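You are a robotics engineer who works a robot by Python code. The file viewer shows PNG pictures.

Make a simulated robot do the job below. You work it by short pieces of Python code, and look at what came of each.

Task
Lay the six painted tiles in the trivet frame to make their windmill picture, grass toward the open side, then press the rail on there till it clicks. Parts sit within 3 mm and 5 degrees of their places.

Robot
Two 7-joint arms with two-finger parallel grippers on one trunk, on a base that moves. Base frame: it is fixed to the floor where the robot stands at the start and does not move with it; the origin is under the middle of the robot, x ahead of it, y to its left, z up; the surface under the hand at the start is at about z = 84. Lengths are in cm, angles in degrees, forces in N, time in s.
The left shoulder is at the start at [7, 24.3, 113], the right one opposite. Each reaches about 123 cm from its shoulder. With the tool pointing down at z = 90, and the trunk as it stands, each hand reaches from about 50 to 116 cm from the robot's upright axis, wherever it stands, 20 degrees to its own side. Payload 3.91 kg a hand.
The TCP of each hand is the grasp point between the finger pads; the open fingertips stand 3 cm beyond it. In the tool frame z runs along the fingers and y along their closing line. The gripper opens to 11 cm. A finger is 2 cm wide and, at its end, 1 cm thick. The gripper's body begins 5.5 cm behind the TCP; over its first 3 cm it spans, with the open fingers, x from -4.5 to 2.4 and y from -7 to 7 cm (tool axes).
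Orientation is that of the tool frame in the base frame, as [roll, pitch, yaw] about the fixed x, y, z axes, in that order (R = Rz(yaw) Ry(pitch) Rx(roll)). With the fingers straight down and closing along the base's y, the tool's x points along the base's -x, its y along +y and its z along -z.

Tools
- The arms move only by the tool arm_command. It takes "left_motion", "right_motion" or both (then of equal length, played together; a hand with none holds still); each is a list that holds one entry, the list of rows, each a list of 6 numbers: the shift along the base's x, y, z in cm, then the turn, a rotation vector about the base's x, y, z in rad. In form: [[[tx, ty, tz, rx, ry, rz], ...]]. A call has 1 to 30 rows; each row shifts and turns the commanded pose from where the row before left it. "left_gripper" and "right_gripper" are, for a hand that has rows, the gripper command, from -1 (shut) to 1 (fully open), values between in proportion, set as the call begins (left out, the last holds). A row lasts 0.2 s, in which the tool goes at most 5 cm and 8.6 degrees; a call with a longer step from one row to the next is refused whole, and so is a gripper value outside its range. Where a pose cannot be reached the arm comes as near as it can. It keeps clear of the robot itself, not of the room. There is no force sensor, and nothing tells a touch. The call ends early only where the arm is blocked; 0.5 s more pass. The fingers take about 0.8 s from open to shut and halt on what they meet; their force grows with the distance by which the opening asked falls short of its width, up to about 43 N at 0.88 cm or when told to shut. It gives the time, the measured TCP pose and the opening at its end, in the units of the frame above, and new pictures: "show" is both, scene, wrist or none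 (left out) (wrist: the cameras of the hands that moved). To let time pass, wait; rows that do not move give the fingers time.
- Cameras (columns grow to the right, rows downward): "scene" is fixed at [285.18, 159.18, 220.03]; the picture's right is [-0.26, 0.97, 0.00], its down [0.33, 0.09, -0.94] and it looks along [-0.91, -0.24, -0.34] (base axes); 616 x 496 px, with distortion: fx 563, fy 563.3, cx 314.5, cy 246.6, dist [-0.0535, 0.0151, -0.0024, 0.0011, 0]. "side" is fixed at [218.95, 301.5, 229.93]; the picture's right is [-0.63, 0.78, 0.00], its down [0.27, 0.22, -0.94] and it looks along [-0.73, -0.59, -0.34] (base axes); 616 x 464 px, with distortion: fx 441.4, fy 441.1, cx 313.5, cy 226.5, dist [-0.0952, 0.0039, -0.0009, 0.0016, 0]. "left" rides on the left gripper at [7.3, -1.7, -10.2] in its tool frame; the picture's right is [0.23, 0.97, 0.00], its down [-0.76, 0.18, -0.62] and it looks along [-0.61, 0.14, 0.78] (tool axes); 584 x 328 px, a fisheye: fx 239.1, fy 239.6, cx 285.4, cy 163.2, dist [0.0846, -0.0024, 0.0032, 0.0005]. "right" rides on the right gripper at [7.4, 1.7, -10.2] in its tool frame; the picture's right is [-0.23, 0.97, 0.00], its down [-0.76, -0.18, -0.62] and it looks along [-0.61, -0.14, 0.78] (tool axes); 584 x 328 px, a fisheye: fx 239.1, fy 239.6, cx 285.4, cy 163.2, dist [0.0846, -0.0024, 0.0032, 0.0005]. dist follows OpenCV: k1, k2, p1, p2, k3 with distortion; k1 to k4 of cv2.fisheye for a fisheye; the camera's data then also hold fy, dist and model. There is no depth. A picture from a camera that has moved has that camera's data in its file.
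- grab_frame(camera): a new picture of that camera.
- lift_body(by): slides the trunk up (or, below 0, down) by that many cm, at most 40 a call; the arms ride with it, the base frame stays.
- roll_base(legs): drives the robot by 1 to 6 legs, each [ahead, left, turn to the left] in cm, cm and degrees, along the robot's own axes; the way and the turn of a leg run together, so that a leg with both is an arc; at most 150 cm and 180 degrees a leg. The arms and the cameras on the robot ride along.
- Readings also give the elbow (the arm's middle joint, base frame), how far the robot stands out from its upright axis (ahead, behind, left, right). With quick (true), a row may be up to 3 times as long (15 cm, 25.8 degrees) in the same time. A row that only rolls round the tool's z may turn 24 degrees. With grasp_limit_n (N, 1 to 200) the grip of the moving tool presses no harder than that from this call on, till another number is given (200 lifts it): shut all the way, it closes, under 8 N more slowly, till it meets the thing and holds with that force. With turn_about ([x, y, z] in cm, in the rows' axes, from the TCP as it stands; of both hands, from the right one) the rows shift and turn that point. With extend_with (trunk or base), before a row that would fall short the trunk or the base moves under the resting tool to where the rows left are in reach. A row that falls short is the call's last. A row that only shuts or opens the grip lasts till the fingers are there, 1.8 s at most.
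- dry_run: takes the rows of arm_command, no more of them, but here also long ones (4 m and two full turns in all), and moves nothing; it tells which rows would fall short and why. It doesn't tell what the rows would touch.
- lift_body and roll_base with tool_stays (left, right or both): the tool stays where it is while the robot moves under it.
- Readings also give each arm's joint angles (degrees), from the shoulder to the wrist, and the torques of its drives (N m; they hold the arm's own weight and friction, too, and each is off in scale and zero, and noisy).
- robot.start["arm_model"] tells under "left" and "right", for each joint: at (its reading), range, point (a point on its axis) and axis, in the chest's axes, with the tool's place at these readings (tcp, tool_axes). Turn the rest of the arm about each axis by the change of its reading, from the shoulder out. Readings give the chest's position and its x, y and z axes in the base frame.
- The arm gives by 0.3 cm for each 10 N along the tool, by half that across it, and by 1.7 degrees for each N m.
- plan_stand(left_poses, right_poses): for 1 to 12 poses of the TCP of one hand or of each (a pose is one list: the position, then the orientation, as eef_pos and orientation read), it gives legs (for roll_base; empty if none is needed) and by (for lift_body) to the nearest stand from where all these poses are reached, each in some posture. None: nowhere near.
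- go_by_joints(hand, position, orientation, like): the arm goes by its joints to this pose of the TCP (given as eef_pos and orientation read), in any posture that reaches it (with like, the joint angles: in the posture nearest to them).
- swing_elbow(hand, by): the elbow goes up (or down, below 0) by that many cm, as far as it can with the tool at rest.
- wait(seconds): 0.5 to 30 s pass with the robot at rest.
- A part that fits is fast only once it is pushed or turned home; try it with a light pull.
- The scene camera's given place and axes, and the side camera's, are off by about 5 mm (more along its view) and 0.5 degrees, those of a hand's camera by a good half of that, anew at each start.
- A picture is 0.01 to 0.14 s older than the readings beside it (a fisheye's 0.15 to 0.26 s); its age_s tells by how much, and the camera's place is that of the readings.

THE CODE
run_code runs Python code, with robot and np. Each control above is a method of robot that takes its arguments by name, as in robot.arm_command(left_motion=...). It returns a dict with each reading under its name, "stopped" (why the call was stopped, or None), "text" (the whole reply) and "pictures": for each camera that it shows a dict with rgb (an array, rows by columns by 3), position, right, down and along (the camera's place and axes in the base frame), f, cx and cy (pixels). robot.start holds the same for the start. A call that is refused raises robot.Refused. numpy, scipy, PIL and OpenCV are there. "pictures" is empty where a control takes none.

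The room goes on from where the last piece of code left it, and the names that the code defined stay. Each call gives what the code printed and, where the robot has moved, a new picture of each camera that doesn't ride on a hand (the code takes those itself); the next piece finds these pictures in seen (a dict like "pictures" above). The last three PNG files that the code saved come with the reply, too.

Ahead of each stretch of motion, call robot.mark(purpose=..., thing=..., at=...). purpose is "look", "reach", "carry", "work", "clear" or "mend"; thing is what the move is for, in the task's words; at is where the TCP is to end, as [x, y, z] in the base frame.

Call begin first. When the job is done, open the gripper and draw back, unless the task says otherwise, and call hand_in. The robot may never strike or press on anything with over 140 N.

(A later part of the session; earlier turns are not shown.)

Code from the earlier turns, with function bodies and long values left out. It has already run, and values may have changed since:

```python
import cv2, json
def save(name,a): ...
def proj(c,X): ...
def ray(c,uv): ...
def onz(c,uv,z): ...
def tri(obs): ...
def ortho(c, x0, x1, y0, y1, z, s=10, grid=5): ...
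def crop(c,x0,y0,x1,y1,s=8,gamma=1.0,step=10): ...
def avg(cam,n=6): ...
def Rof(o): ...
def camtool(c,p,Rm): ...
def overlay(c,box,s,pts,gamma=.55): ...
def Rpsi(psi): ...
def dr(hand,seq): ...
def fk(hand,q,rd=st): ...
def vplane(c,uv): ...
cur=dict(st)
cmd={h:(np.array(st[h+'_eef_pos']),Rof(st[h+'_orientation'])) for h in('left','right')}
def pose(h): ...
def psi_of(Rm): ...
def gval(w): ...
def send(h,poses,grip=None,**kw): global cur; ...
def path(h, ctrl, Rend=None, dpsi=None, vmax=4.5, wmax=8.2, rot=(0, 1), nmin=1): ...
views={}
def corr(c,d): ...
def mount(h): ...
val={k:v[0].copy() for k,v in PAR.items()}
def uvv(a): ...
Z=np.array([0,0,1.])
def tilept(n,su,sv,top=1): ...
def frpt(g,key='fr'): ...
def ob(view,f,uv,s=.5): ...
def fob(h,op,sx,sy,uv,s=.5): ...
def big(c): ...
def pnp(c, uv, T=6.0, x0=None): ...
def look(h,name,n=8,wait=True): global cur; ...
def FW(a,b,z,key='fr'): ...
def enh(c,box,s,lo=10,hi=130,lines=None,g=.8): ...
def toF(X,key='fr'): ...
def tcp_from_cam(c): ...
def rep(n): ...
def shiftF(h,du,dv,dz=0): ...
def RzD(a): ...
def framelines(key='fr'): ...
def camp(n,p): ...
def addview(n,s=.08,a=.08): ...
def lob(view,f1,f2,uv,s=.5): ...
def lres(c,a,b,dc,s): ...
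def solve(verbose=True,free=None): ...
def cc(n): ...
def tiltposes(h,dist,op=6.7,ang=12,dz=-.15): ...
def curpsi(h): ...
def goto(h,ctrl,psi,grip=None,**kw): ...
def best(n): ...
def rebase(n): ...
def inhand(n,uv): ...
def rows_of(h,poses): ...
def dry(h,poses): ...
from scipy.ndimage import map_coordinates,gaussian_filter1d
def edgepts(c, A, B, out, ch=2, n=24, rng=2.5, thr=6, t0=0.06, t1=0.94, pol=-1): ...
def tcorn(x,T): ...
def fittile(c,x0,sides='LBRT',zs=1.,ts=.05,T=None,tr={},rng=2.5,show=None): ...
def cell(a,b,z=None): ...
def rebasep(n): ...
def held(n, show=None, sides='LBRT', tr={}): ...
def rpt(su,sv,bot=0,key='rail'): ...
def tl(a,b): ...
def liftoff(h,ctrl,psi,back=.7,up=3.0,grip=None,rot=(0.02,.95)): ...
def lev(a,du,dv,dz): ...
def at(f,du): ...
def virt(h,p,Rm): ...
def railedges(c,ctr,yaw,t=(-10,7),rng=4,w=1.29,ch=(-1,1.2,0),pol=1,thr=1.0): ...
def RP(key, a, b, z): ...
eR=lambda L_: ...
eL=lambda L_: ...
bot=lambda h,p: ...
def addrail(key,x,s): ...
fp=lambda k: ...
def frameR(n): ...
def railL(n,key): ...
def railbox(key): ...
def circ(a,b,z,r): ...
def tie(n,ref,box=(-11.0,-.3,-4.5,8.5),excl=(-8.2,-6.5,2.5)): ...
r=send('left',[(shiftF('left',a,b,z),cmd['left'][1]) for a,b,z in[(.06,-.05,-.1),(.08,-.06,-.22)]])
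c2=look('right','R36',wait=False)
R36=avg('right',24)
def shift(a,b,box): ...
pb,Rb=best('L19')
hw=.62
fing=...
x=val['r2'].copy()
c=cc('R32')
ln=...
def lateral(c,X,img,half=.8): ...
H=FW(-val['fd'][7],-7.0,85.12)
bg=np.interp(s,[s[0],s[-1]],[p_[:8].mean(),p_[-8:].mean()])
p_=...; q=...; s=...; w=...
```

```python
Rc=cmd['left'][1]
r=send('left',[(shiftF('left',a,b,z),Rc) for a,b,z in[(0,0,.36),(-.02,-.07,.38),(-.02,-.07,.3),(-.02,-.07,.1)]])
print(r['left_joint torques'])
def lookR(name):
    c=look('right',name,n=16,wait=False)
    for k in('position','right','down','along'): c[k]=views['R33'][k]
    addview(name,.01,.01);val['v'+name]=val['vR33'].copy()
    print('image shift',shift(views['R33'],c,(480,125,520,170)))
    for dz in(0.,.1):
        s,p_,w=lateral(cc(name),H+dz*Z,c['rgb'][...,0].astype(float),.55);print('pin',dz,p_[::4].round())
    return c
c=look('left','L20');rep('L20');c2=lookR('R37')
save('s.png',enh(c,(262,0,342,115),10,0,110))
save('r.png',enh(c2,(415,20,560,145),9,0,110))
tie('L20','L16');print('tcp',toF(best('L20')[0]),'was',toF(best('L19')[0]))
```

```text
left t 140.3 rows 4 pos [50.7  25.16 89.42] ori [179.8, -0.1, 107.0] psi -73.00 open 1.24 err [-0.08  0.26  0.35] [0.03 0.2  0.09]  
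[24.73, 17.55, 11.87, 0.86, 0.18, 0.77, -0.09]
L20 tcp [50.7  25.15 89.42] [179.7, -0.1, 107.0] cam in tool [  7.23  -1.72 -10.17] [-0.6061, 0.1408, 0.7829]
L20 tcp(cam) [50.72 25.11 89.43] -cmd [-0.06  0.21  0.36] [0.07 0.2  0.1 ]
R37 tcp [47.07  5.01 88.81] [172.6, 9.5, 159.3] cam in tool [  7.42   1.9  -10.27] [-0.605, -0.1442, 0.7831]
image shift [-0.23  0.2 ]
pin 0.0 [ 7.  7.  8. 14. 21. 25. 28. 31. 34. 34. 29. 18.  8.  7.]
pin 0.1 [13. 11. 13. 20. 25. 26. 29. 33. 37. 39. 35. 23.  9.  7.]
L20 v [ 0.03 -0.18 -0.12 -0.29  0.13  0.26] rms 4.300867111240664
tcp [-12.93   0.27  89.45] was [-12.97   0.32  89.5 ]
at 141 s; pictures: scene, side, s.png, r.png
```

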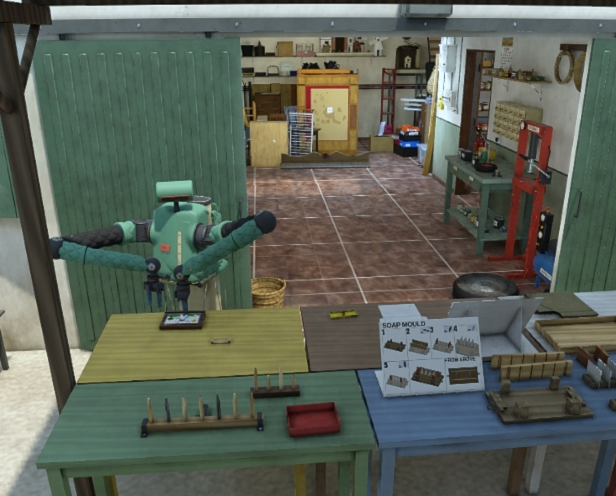

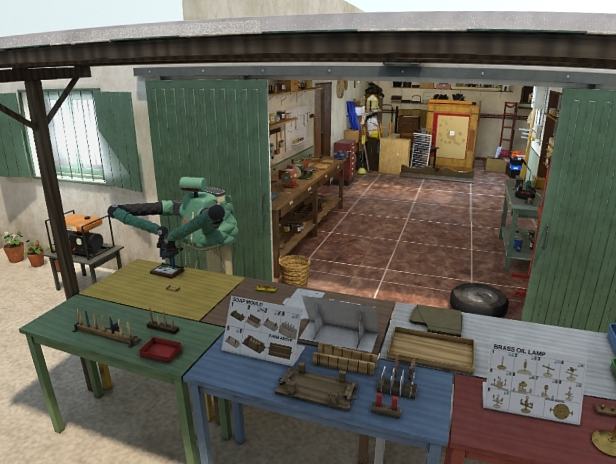

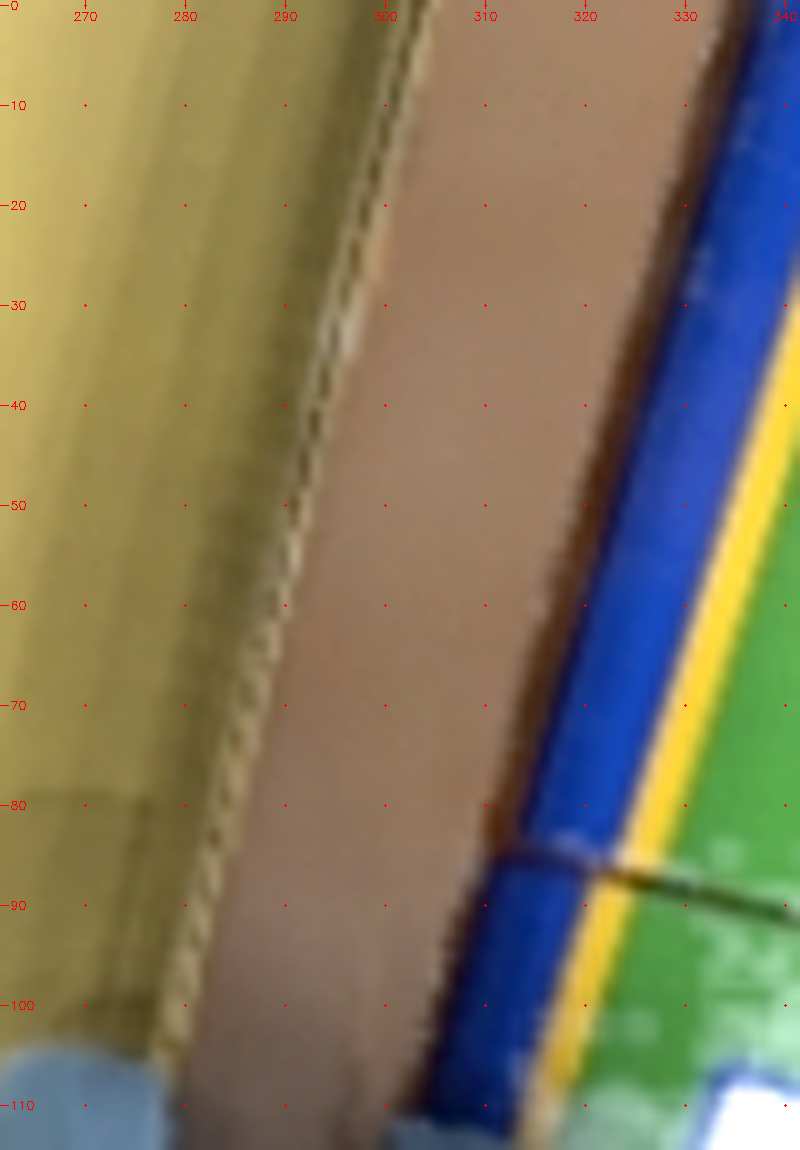

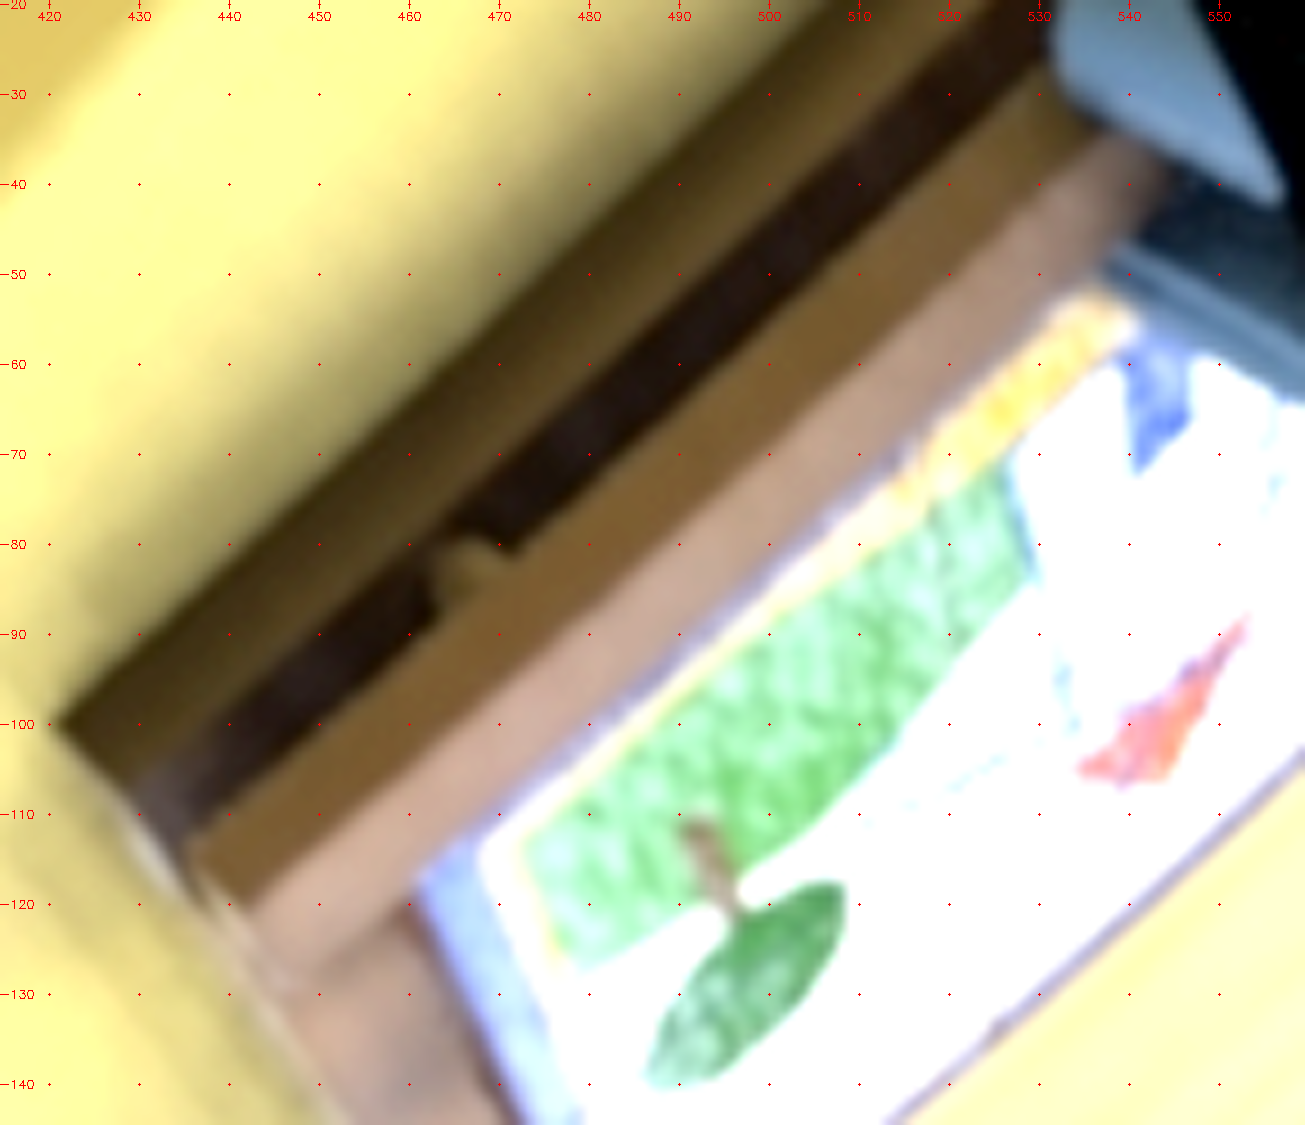

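```python
r=send('left',[(shiftF('left',0,0,.2),cmd['left'][1])])
r=send('left',[cmd['left']],gval(1.75))
print(r['left_joint torques'])
c=look('left','L21');rep('L21');c2=lookR('R38')
save('s.png',enh(c,(240,0,360,200),5,0,150))
save('r.png',enh(c2,(415,20,560,145),9,0,110))
tie('L21','L16');print('tcp',toF(best('L21')[0]),'was',toF(best('L20')[0]))
```

```text
left t 141.5 rows 1 pos [50.72 25.11 89.56] ori [179.8, -0.1, 107.0] psi -73.00 open 1.24 err [-0.06  0.21  0.29] [0.03 0.2  0.09]  
left t 142.6 rows 1 pos [50.6  25.02 89.47] ori [179.7, 0.0, 107.2] psi -72.80 open 1.74 err [-0.18  0.12  0.2 ] [-0.04  0.07  0.29]  
[28.11, 17.69, 13.6, 0.14, 0.05, 0.13, 0.06]
L21 tcp [50.6  25.02 89.47] [179.7, 0.0, 107.2] cam in tool [  7.1   -1.68 -10.16] [-0.607, 0.141, 0.782]
L21 tcp(cam) [50.7  24.86 89.48] -cmd [-0.08 -0.04  0.21] [-0.05  0.08  0.21]
R38 tcp [47.19  5.05 88.76] [172.6, 9.5, 159.3] cam in tool [  7.51   1.82 -10.35] [-0.605, -0.1441, 0.7831]
image shift [-0.25  0.18]
pin 0.0 [45. 44. 45. 45. 45. 45. 45. 45. 44. 44. 44. 44. 44. 45.]
pin 0.1 [45. 45. 45. 45. 45. 46. 46. 45. 45. 45. 45. 46. 45. 46.]
L21 v [ 0.03 -0.33 -0.16 -0.19 -0.02  0.56] rms 7.263113360065456
tcp [-13.09   0.19  89.42] was [-12.94   0.28  89.45]
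at 143 s; pictures: scene, side, s.png, r.png
```

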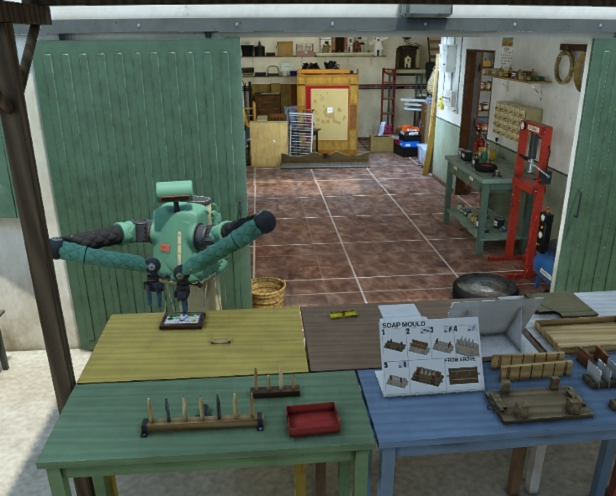

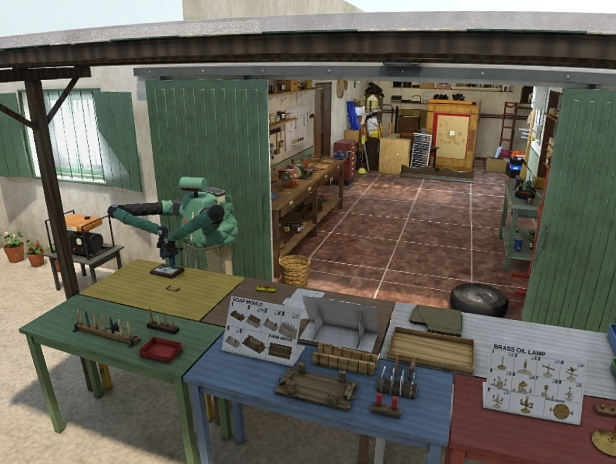

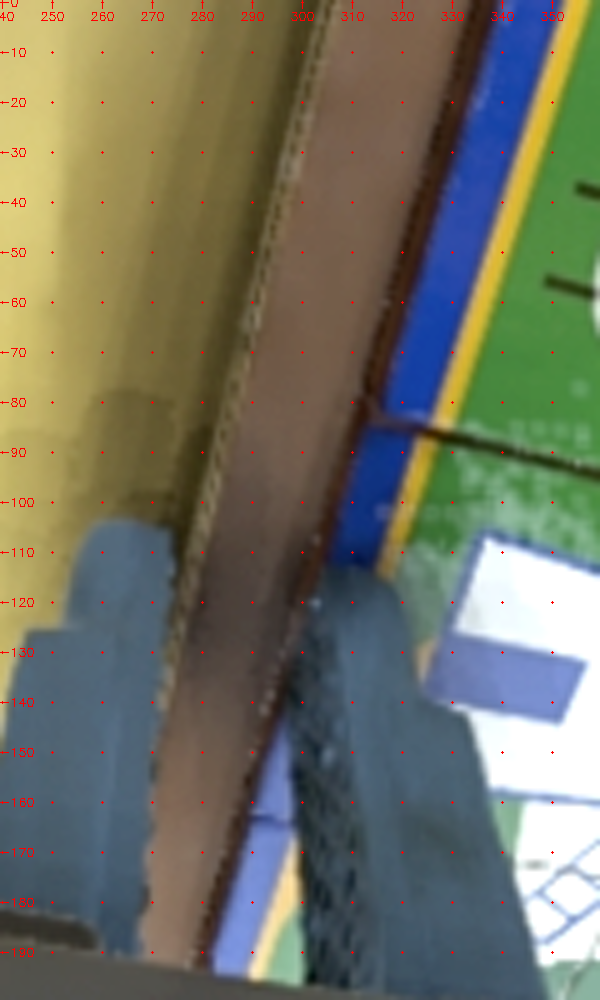

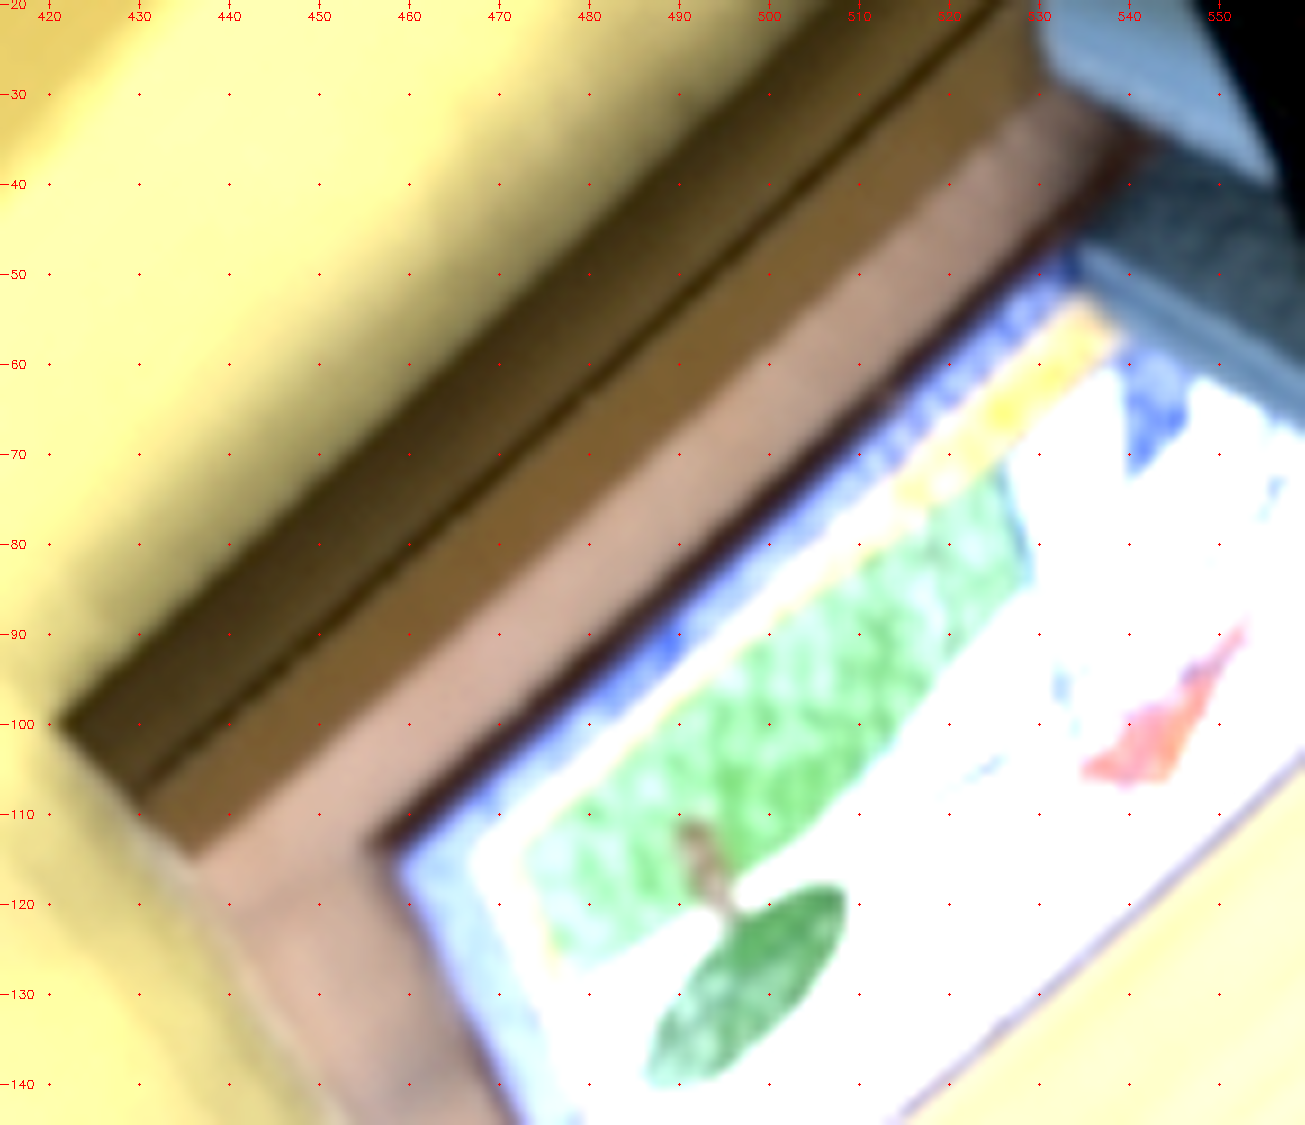

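```python
def railprof(name,vs=(-9,-6,-3,-1.5)):
    c=cc(name);img=c['rgb'].astype(float);zz=np.arange(84.6,86.7,.02);out=[]
    for b in vs:
        pr=np.mean([map_coordinates(img[...,0]+img[...,1]+img[...,2],proj(c,[FW(-13.5,b+d,z) for z in zz])[:,::-1].T,order=3) for d in np.linspace(-.6,.6,9)],0)
        g=gaussian_filter1d(pr,2,order=1);k=(zz>85.7)&(zz<86.5);zt_=zz[k][np.argmax(g[k])]
        k=(zz>84.9)&(zz<85.5);zm=zz[k][np.argmin(pr[k])];dip=(pr[np.argmin(abs(zz-84.85))]+pr[np.argmin(abs(zz-85.55))])/2-pr[k].min()
        out.append((b,round(zt_,2),round(zm,2),round(dip,1)))
    print(name,'(v, top edge z, seam z, seam depth)',[tuple(map(float,o)) for o in out])
railprof('R38')
c=cc('L21');pb,Rb=best('L21')
e=toF(onz(c,[(306.7,2),(295,50),(284,100),(332,2),(319,50),(305,100)],86.1));print(e,'tcp',toF(pb))
print('tile front',toF(onz(c,[(337.7,2),(323,55),(313,90),(290.7,163),(282.5,190)],86.33)))
save('r.png',enh(cc('R38'),(415,70,485,135),16,0,130,[[FW(-13.5,-10.47,z),FW(-13.5,0,z)] for z in(85.12,86.0)]))
```

```text
R38 (v, top edge z, seam z, seam depth) [(-9.0, 86.1, 85.14, 36.5), (-6.0, 86.12, 85.16, 41.8), (-3.0, 86.12, 85.16, 44.6), (-1.5, 86.14, 85.18, 46.1)]
[[-13.47   7.23  86.1 ]
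 [-13.45   4.59  86.1 ]
 [-13.39   1.49  86.1 ]
 [-12.2    7.57  86.1 ]
 [-12.16   4.9   86.1 ]
 [-12.14   1.77  86.1 ]] tcp [-13.09   0.19  89.42]
tile front [[-11.96   7.65  86.33]
 [-11.91   4.73  86.33]
 [-11.89   2.59  86.33]
 [-11.92  -3.03  86.33]
 [-11.92  -5.81  86.33]]
at 143 s; pictures: r.png
```

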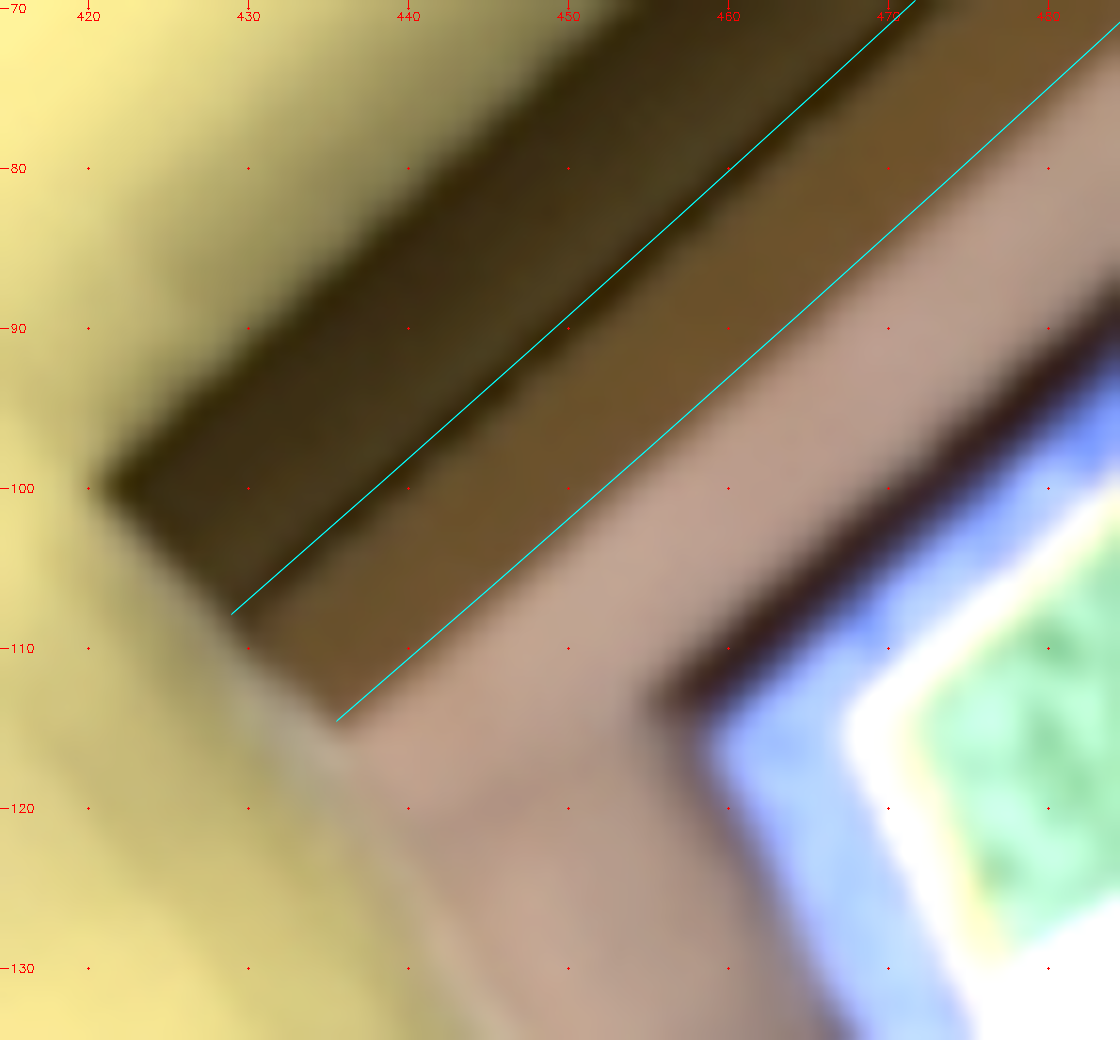

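```python
print(cmd['left'][0])
robot.mark(purpose='work',thing='rail',at=list(map(float,FW(-13.1,0.15,89.1))))
r=send('left',[(shiftF('left',0,0,.45),cmd['left'][1])])
r=send('left',[cmd['left']],-1)
free_err=pose('left')[0]-cmd['left'][0];print(r['left_joint torques'])
def toz(z,n=4,du=0):
    p,Rm=cmd['left'];q=shiftF('left',du,0,z-p[2]);return [(p+(q-p)*f,Rm) for f in np.sin(np.linspace(0,np.pi/2,n+1)[1:])]
r=send('left',toz(88.25,5))
print(r['left_joint torques'])
c=look('left','L22');c2=lookR('R39');railprof('R39')
print('force ~',(cur['left_eef_pos'][2]-cmd['left'][0][2]-.12)/.03)
save('s.png',enh(c,(240,0,360,200),5,0,150))
save('r.png',enh(c2,(415,20,560,145),9,0,110))
```

```text
[50.78 24.9  89.27]
left t 143.6 rows 1 pos [50.52 25.03 89.7 ] ori [179.8, 0.1, 107.2] psi -72.80 open 1.74 err [-0.26  0.13 -0.02] [-0.16  0.14  0.29]  
left t 144.8 rows 1 pos [50.63 25.18 89.87] ori [179.9, 0.0, 107.1] psi -72.90 open 0.01 err [-0.15  0.28  0.15] [-0.1   0.26  0.19]  
[28.5, 16.05, 13.09, 0.04, -0.07, -0.2, 0.06]
left t 145.9 rows 5 pos [50.74 25.2  89.02] ori [179.8, 0.0, 107.1] psi -72.90 open 0.01 err [-0.04  0.3   0.77] [-0.07  0.17  0.19]  
[19.78, 16.41, 6.25, 0.5, -0.32, 0.17, 0.07]
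L22 tcp [50.74 25.2  89.02] [179.8, 0.0, 107.1] cam in tool [  7.22  -1.76 -10.08] [-0.6069, 0.1395, 0.7824]
R39 tcp [47.06  5.14 88.72] [172.6, 9.5, 159.3] cam in tool [  7.38   1.76 -10.35] [-0.605, -0.1441, 0.783]
image shift [0.05 0.54]
pin 0.0 [44. 44. 44. 45. 45. 45. 45. 45. 44. 44. 43. 43. 43. 44.]
pin 0.1 [45. 44. 44. 45. 45. 46. 46. 45. 45. 45. 44. 45. 44. 44.]
R39 (v, top edge z, seam z, seam depth) [(-9.0, 86.06, 85.12, 17.6), (-6.0, 86.06, 85.14, 18.1), (-3.0, 86.08, 85.16, 18.1), (-1.5, 86.12, 85.16, 16.3)]
force ~ 21.666666666666536
at 146 s; pictures: scene, side, s.png, r.png
```

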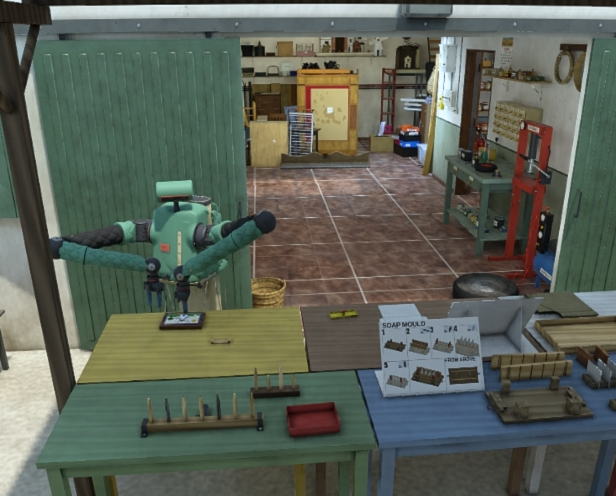

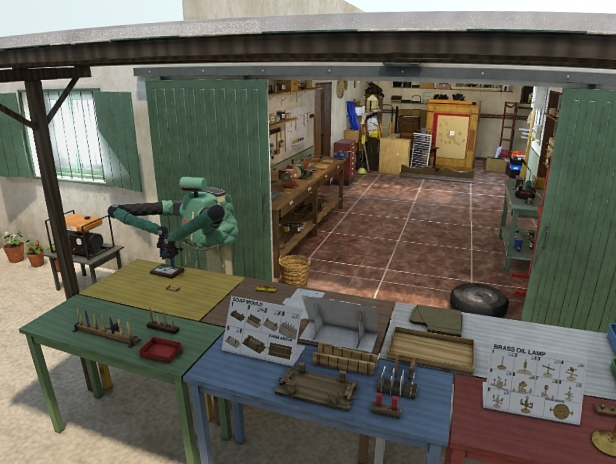

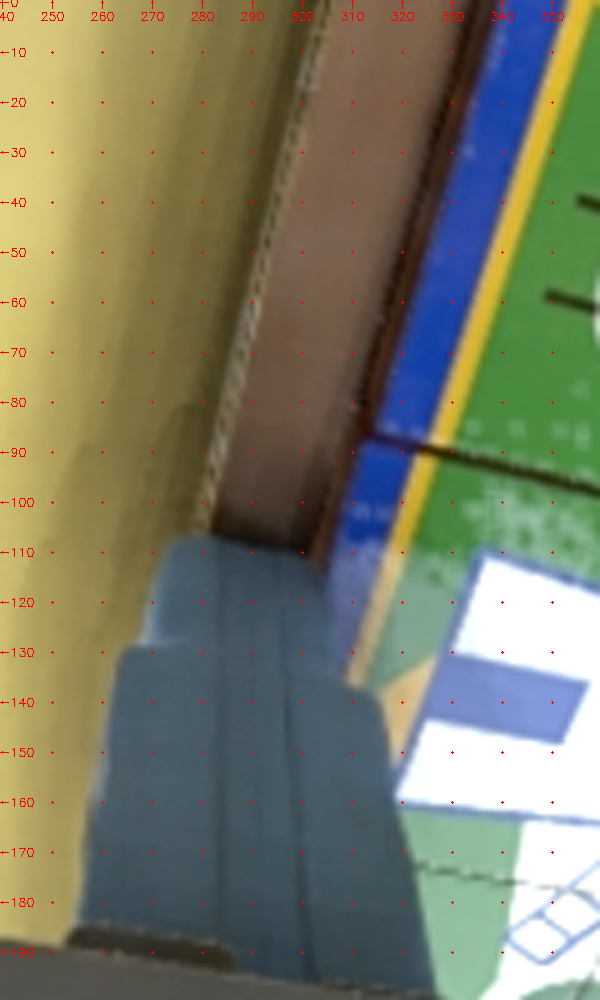

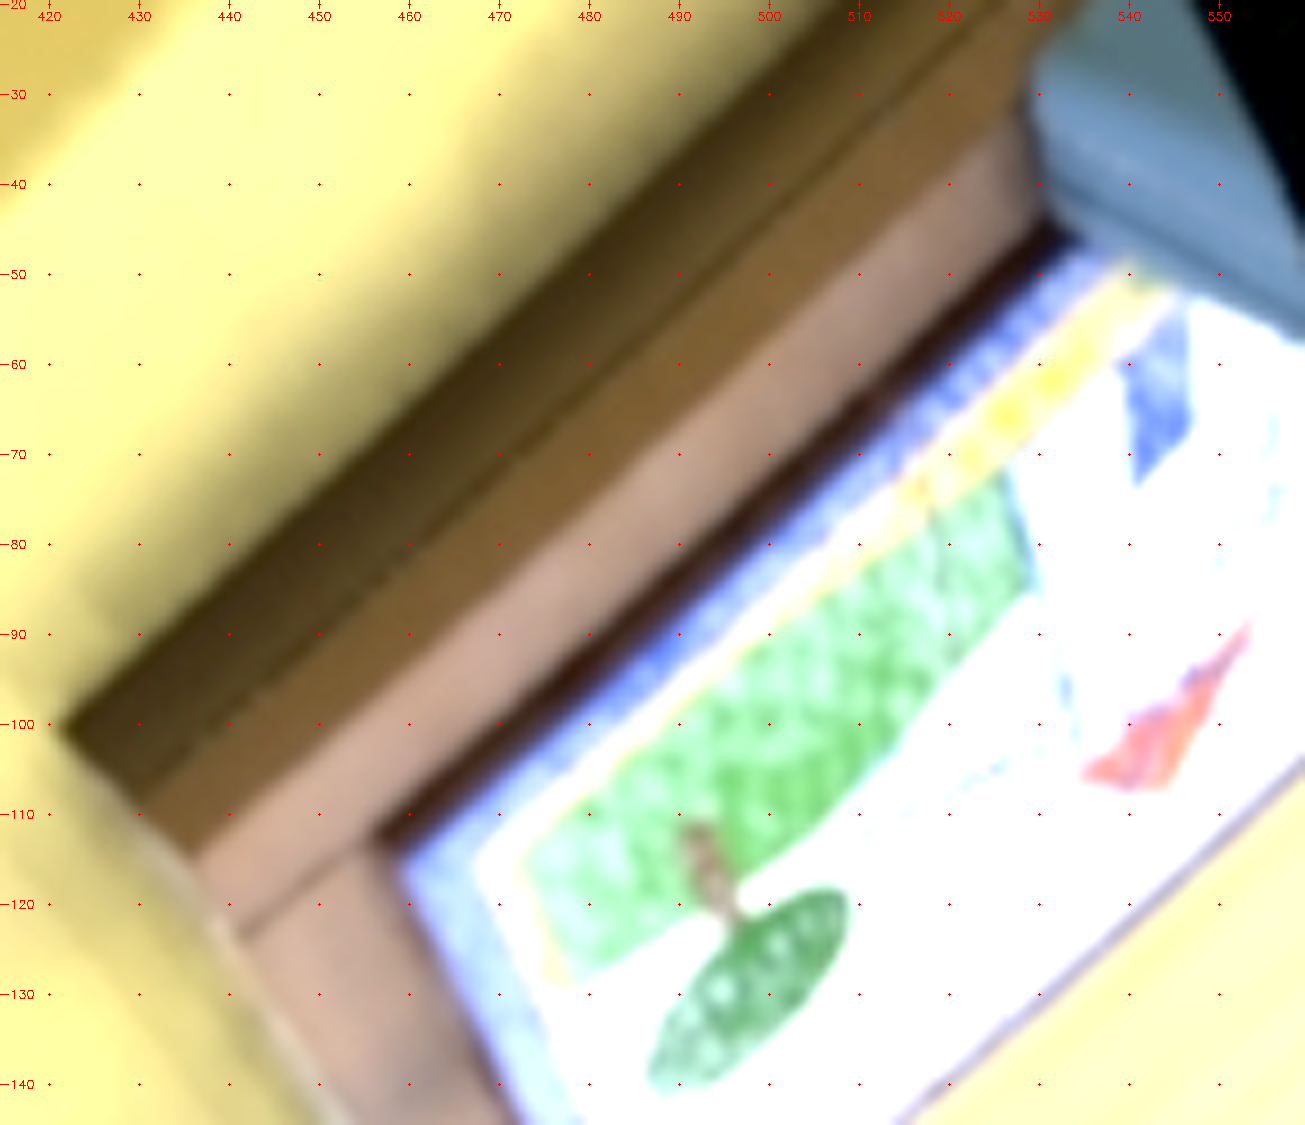

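```python
r=send('left',toz(87.55,3))
print(r['left_joint torques'])
c=look('left','L23');c2=lookR('R40');railprof('R40')
print('force ~',(cur['left_eef_pos'][2]-cmd['left'][0][2]-.12)/.03)
def sideR(name):
    # seam and top edge relative to the frame's bottom edge, which takes out camera drift
    c=cc(name);img=c['rgb'].astype(float).sum(2);zz=np.arange(83.4,86.7,.01)
    pr=np.mean([map_coordinates(img,proj(c,[FW(-13.5,b,z) for z in zz])[:,::-1].T,order=3) for b in np.linspace(-9.5,-3,40)],0)
    g=gaussian_filter1d(pr,4,order=1);f=lambda a,b,s:zz[(zz>a)&(zz<b)][np.argmax(s*g[(zz>a)&(zz<b)])]
    print(name,'bottom %.2f top %.2f height %.2f'%(f(83.6,84.2,-1),f(85.7,86.5,1),f(85.7,86.5,1)-f(83.6,84.2,-1)),pr[(zz>84.75)&(zz<85.55)][::6].round());return pr
for n in('R38','R39','R40'): sideR(n)
save('r.png',np.hstack([enh(views[n],(415,75,475,135),8,0,110) for n in('R38','R39','R40')]))
save('s.png',np.hstack([enh(views[n],(270,0,345,110),6,0,150) for n in('L21','L22','L23')]))
```

```text
left t 147.1 rows 3 pos [50.74 25.19 89.02] ori [179.8, -0.2, 107.0] psi -73.00 open 0.01 err [-0.04  0.29  1.47] [0.12 0.23 0.09]  
[11.54, 18.08, 2.04, 1.9, 0.13, 1.71, 0.04]
L23 tcp [50.74 25.18 89.02] [179.8, -0.2, 107.0] cam in tool [  7.19  -1.85 -10.24] [-0.6082, 0.1422, 0.7809]
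R40 tcp [47.04  5.15 88.73] [172.6, 9.5, 159.3] cam in tool [  7.37   1.77 -10.34] [-0.6052, -0.144, 0.783]
image shift [-0.05  0.66]
pin 0.0 [44. 44. 44. 45. 45. 45. 45. 45. 44. 43. 43. 43. 43. 44.]
pin 0.1 [45. 44. 44. 45. 45. 46. 46. 46. 45. 45. 45. 45. 45. 45.]
R40 (v, top edge z, seam z, seam depth) [(-9.0, 86.06, 84.92, 15.4), (-6.0, 86.06, 85.14, 17.0), (-3.0, 86.08, 85.16, 16.9), (-1.5, 86.12, 85.18, 14.4)]
force ~ 44.99999999999996
R38 bottom 83.90 top 86.11 height 2.21 [58. 60. 63. 64. 61. 52. 40. 36. 49. 68. 83. 89. 90. 90.]
R39 bottom 83.97 top 86.06 height 2.09 [55. 58. 60. 63. 64. 62. 58. 59. 67. 78. 85. 88. 90. 90.]
R40 bottom 83.98 top 86.06 height 2.08 [55. 58. 60. 62. 64. 62. 60. 61. 69. 79. 85. 88. 90. 90.]
at 148 s; pictures: scene, side, r.png, s.png
```

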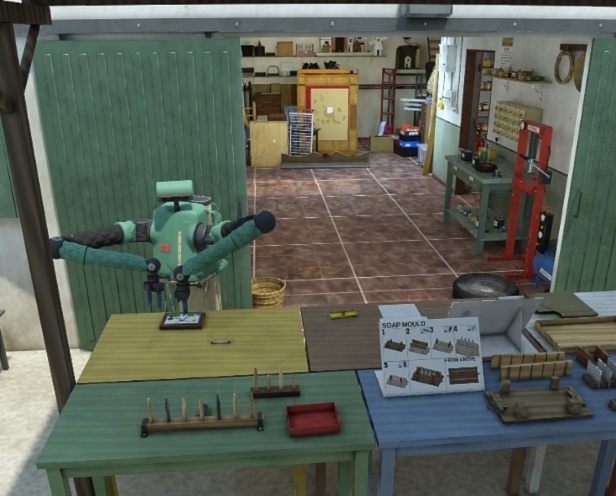

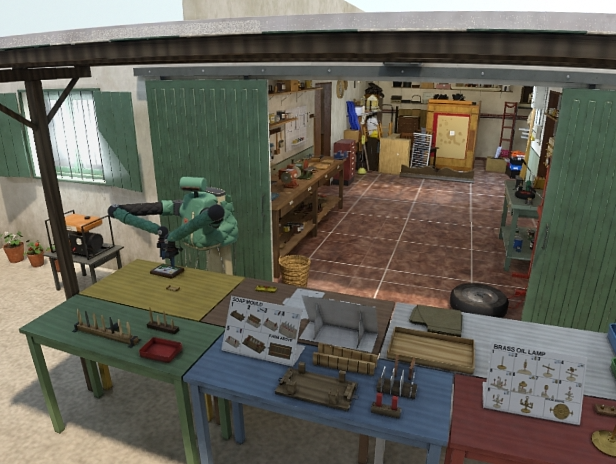

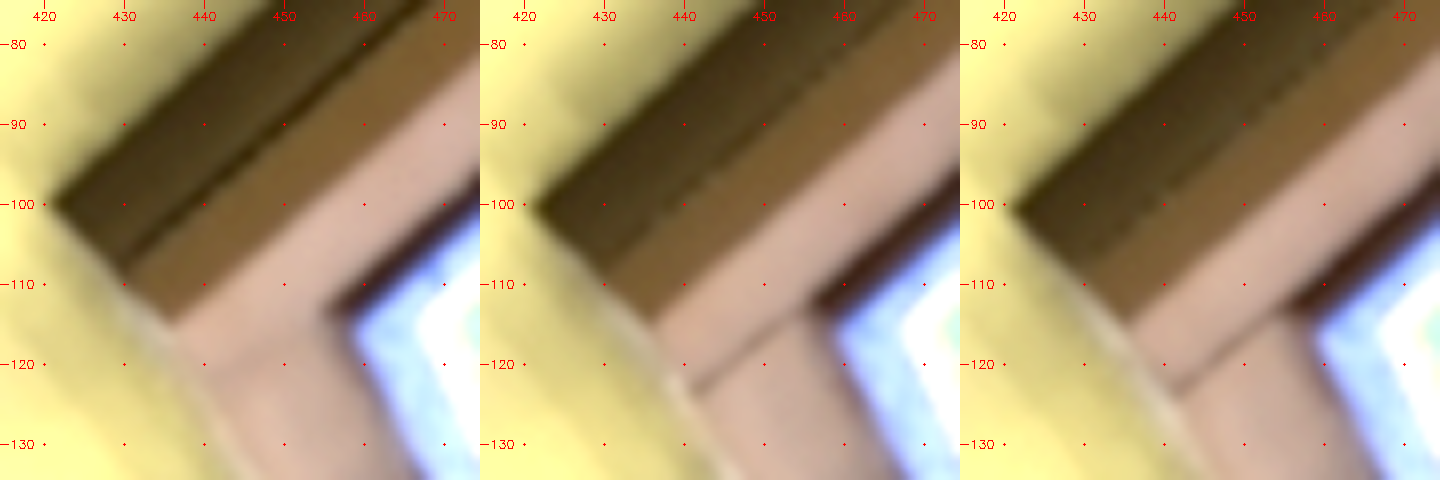

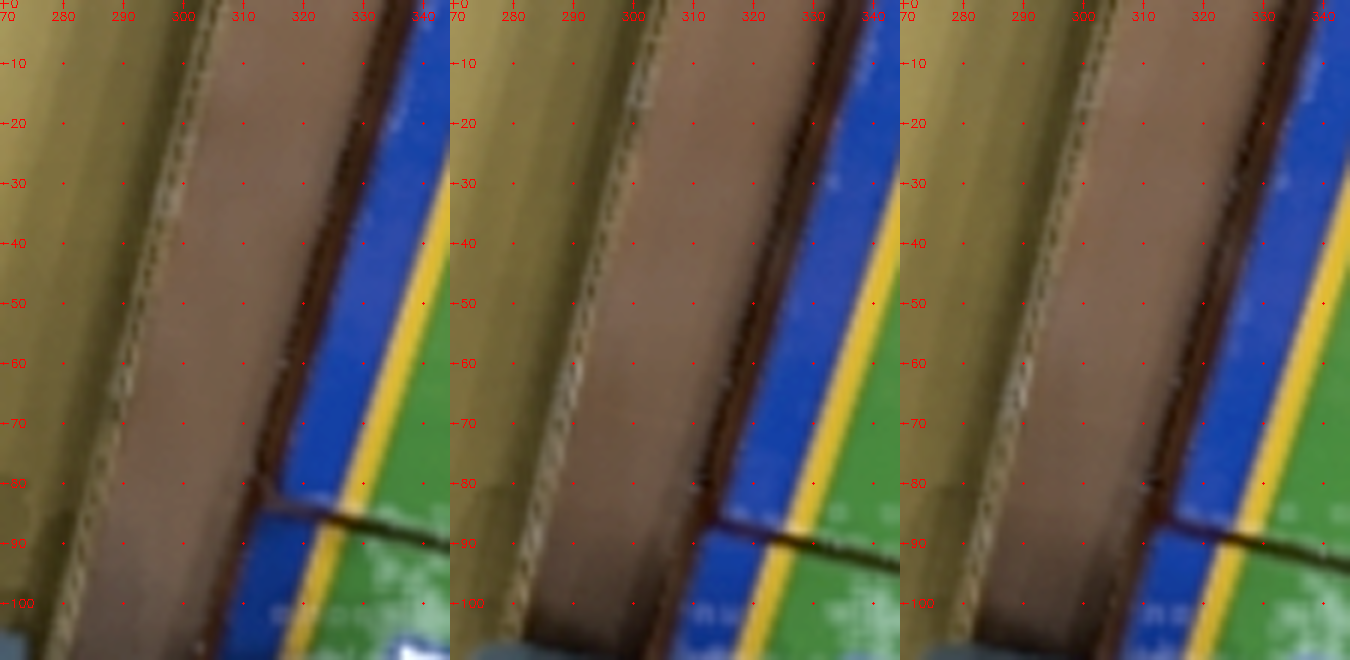

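```python
tie('L23','L16');pt=toF(best('L23')[0]);print('tcp now',pt)
u,v=uvv(val['fr'][2]);Rc=cmd['left'][1]
# unloaded command for the present place
base=cmd['left'][0].copy();base[2]=cur['left_eef_pos'][2]-.12
def Lp(a,b,z): return base+(a-pt[0])*u+(b-pt[1])*v+(z-pt[2])*Z
keep=cmd['left'];pre=[(base-.5*Z,Rc),(base+.3*Z,Rc),(base+1.2*Z,Rc)];cmd['left']=pre[-1]
tg=Lp(-13.35,12.15,88.42)
ps=pre+path('left',[Lp(-13.2,3,92),Lp(-13.35,13,93.5),Lp(-13.35,12.3,91),tg],vmax=3);cmd['left']=keep
ps=ps[:-1]+[(tg+.25*Z,Rc),(tg,Rc)]
print([(toF(q[0]-base)-toF(np.zeros(3))+pt).round(1).tolist() for q in ps]);d=dry('left',ps);print(d);assert 'every row' in d
robot.mark(purpose='reach',thing='rail',at=list(map(float,FW(-13.35,11.5,88.4))))
r=send('left',ps)
c=look('left','L24');c2=lookR('R41');sideR('R41')
save('l.png',enh(cc('L24'),(230,70,470,220),6,0,150,framelines()));save('s.png',enh(cc('L24'),(230,70,470,220),6,0,150))
save('r.png',enh(c2,(415,20,560,145),8,0,110))
```

```text
L23 v [ 0.04 -0.29 -0.06 -0.28  0.1   0.54] rms 7.495692385653342
tcp now [-13.01   0.28  89.03]
[[-13.0, 0.3, 88.5], [-13.0, 0.3, 89.3], [-13.0, 0.3, 90.2], [-13.1, 1.7, 90.9], [-13.2, 4.2, 91.6], [-13.2, 6.8, 92.0], [-13.3, 9.4, 92.0], [-13.3, 11.8, 91.0], [-13.3, 12.2, 89.2], [-13.3, 12.2, 88.7], [-13.3, 12.2, 88.4]]
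every row is in reach
left t 150.1 rows 11 pos [47.15 36.38 88.34] ori [180.0, 0.1, 107.1] psi -72.90 open 0.01 err [0.18 0.23 0.05] [-0.22  0.33  0.19]  
L24 tcp [47.18 36.35 88.35] [180.0, 0.1, 107.1] cam in tool [  7.36  -1.96 -10.18] [-0.6049, 0.1435, 0.7833]
R41 tcp [47.16  5.12 88.91] [172.6, 9.5, 159.3] cam in tool [  7.46   1.77 -10.22] [-0.6049, -0.1442, 0.7831]
image shift [-0.54  0.03]
pin 0.0 [48. 47. 48. 47. 47. 47. 47. 47. 46. 45. 45. 46. 46. 46.]
pin 0.1 [51. 49. 49. 48. 49. 48. 47. 47. 46. 46. 47. 48. 47. 47.]
R41 bottom 83.85 top 85.96 height 2.11 [62. 65. 67. 66. 63. 63. 70. 81. 89. 93. 94. 94. 95. 96.]
at 151 s; pictures: scene, side, l.png, s.png, r.png
```

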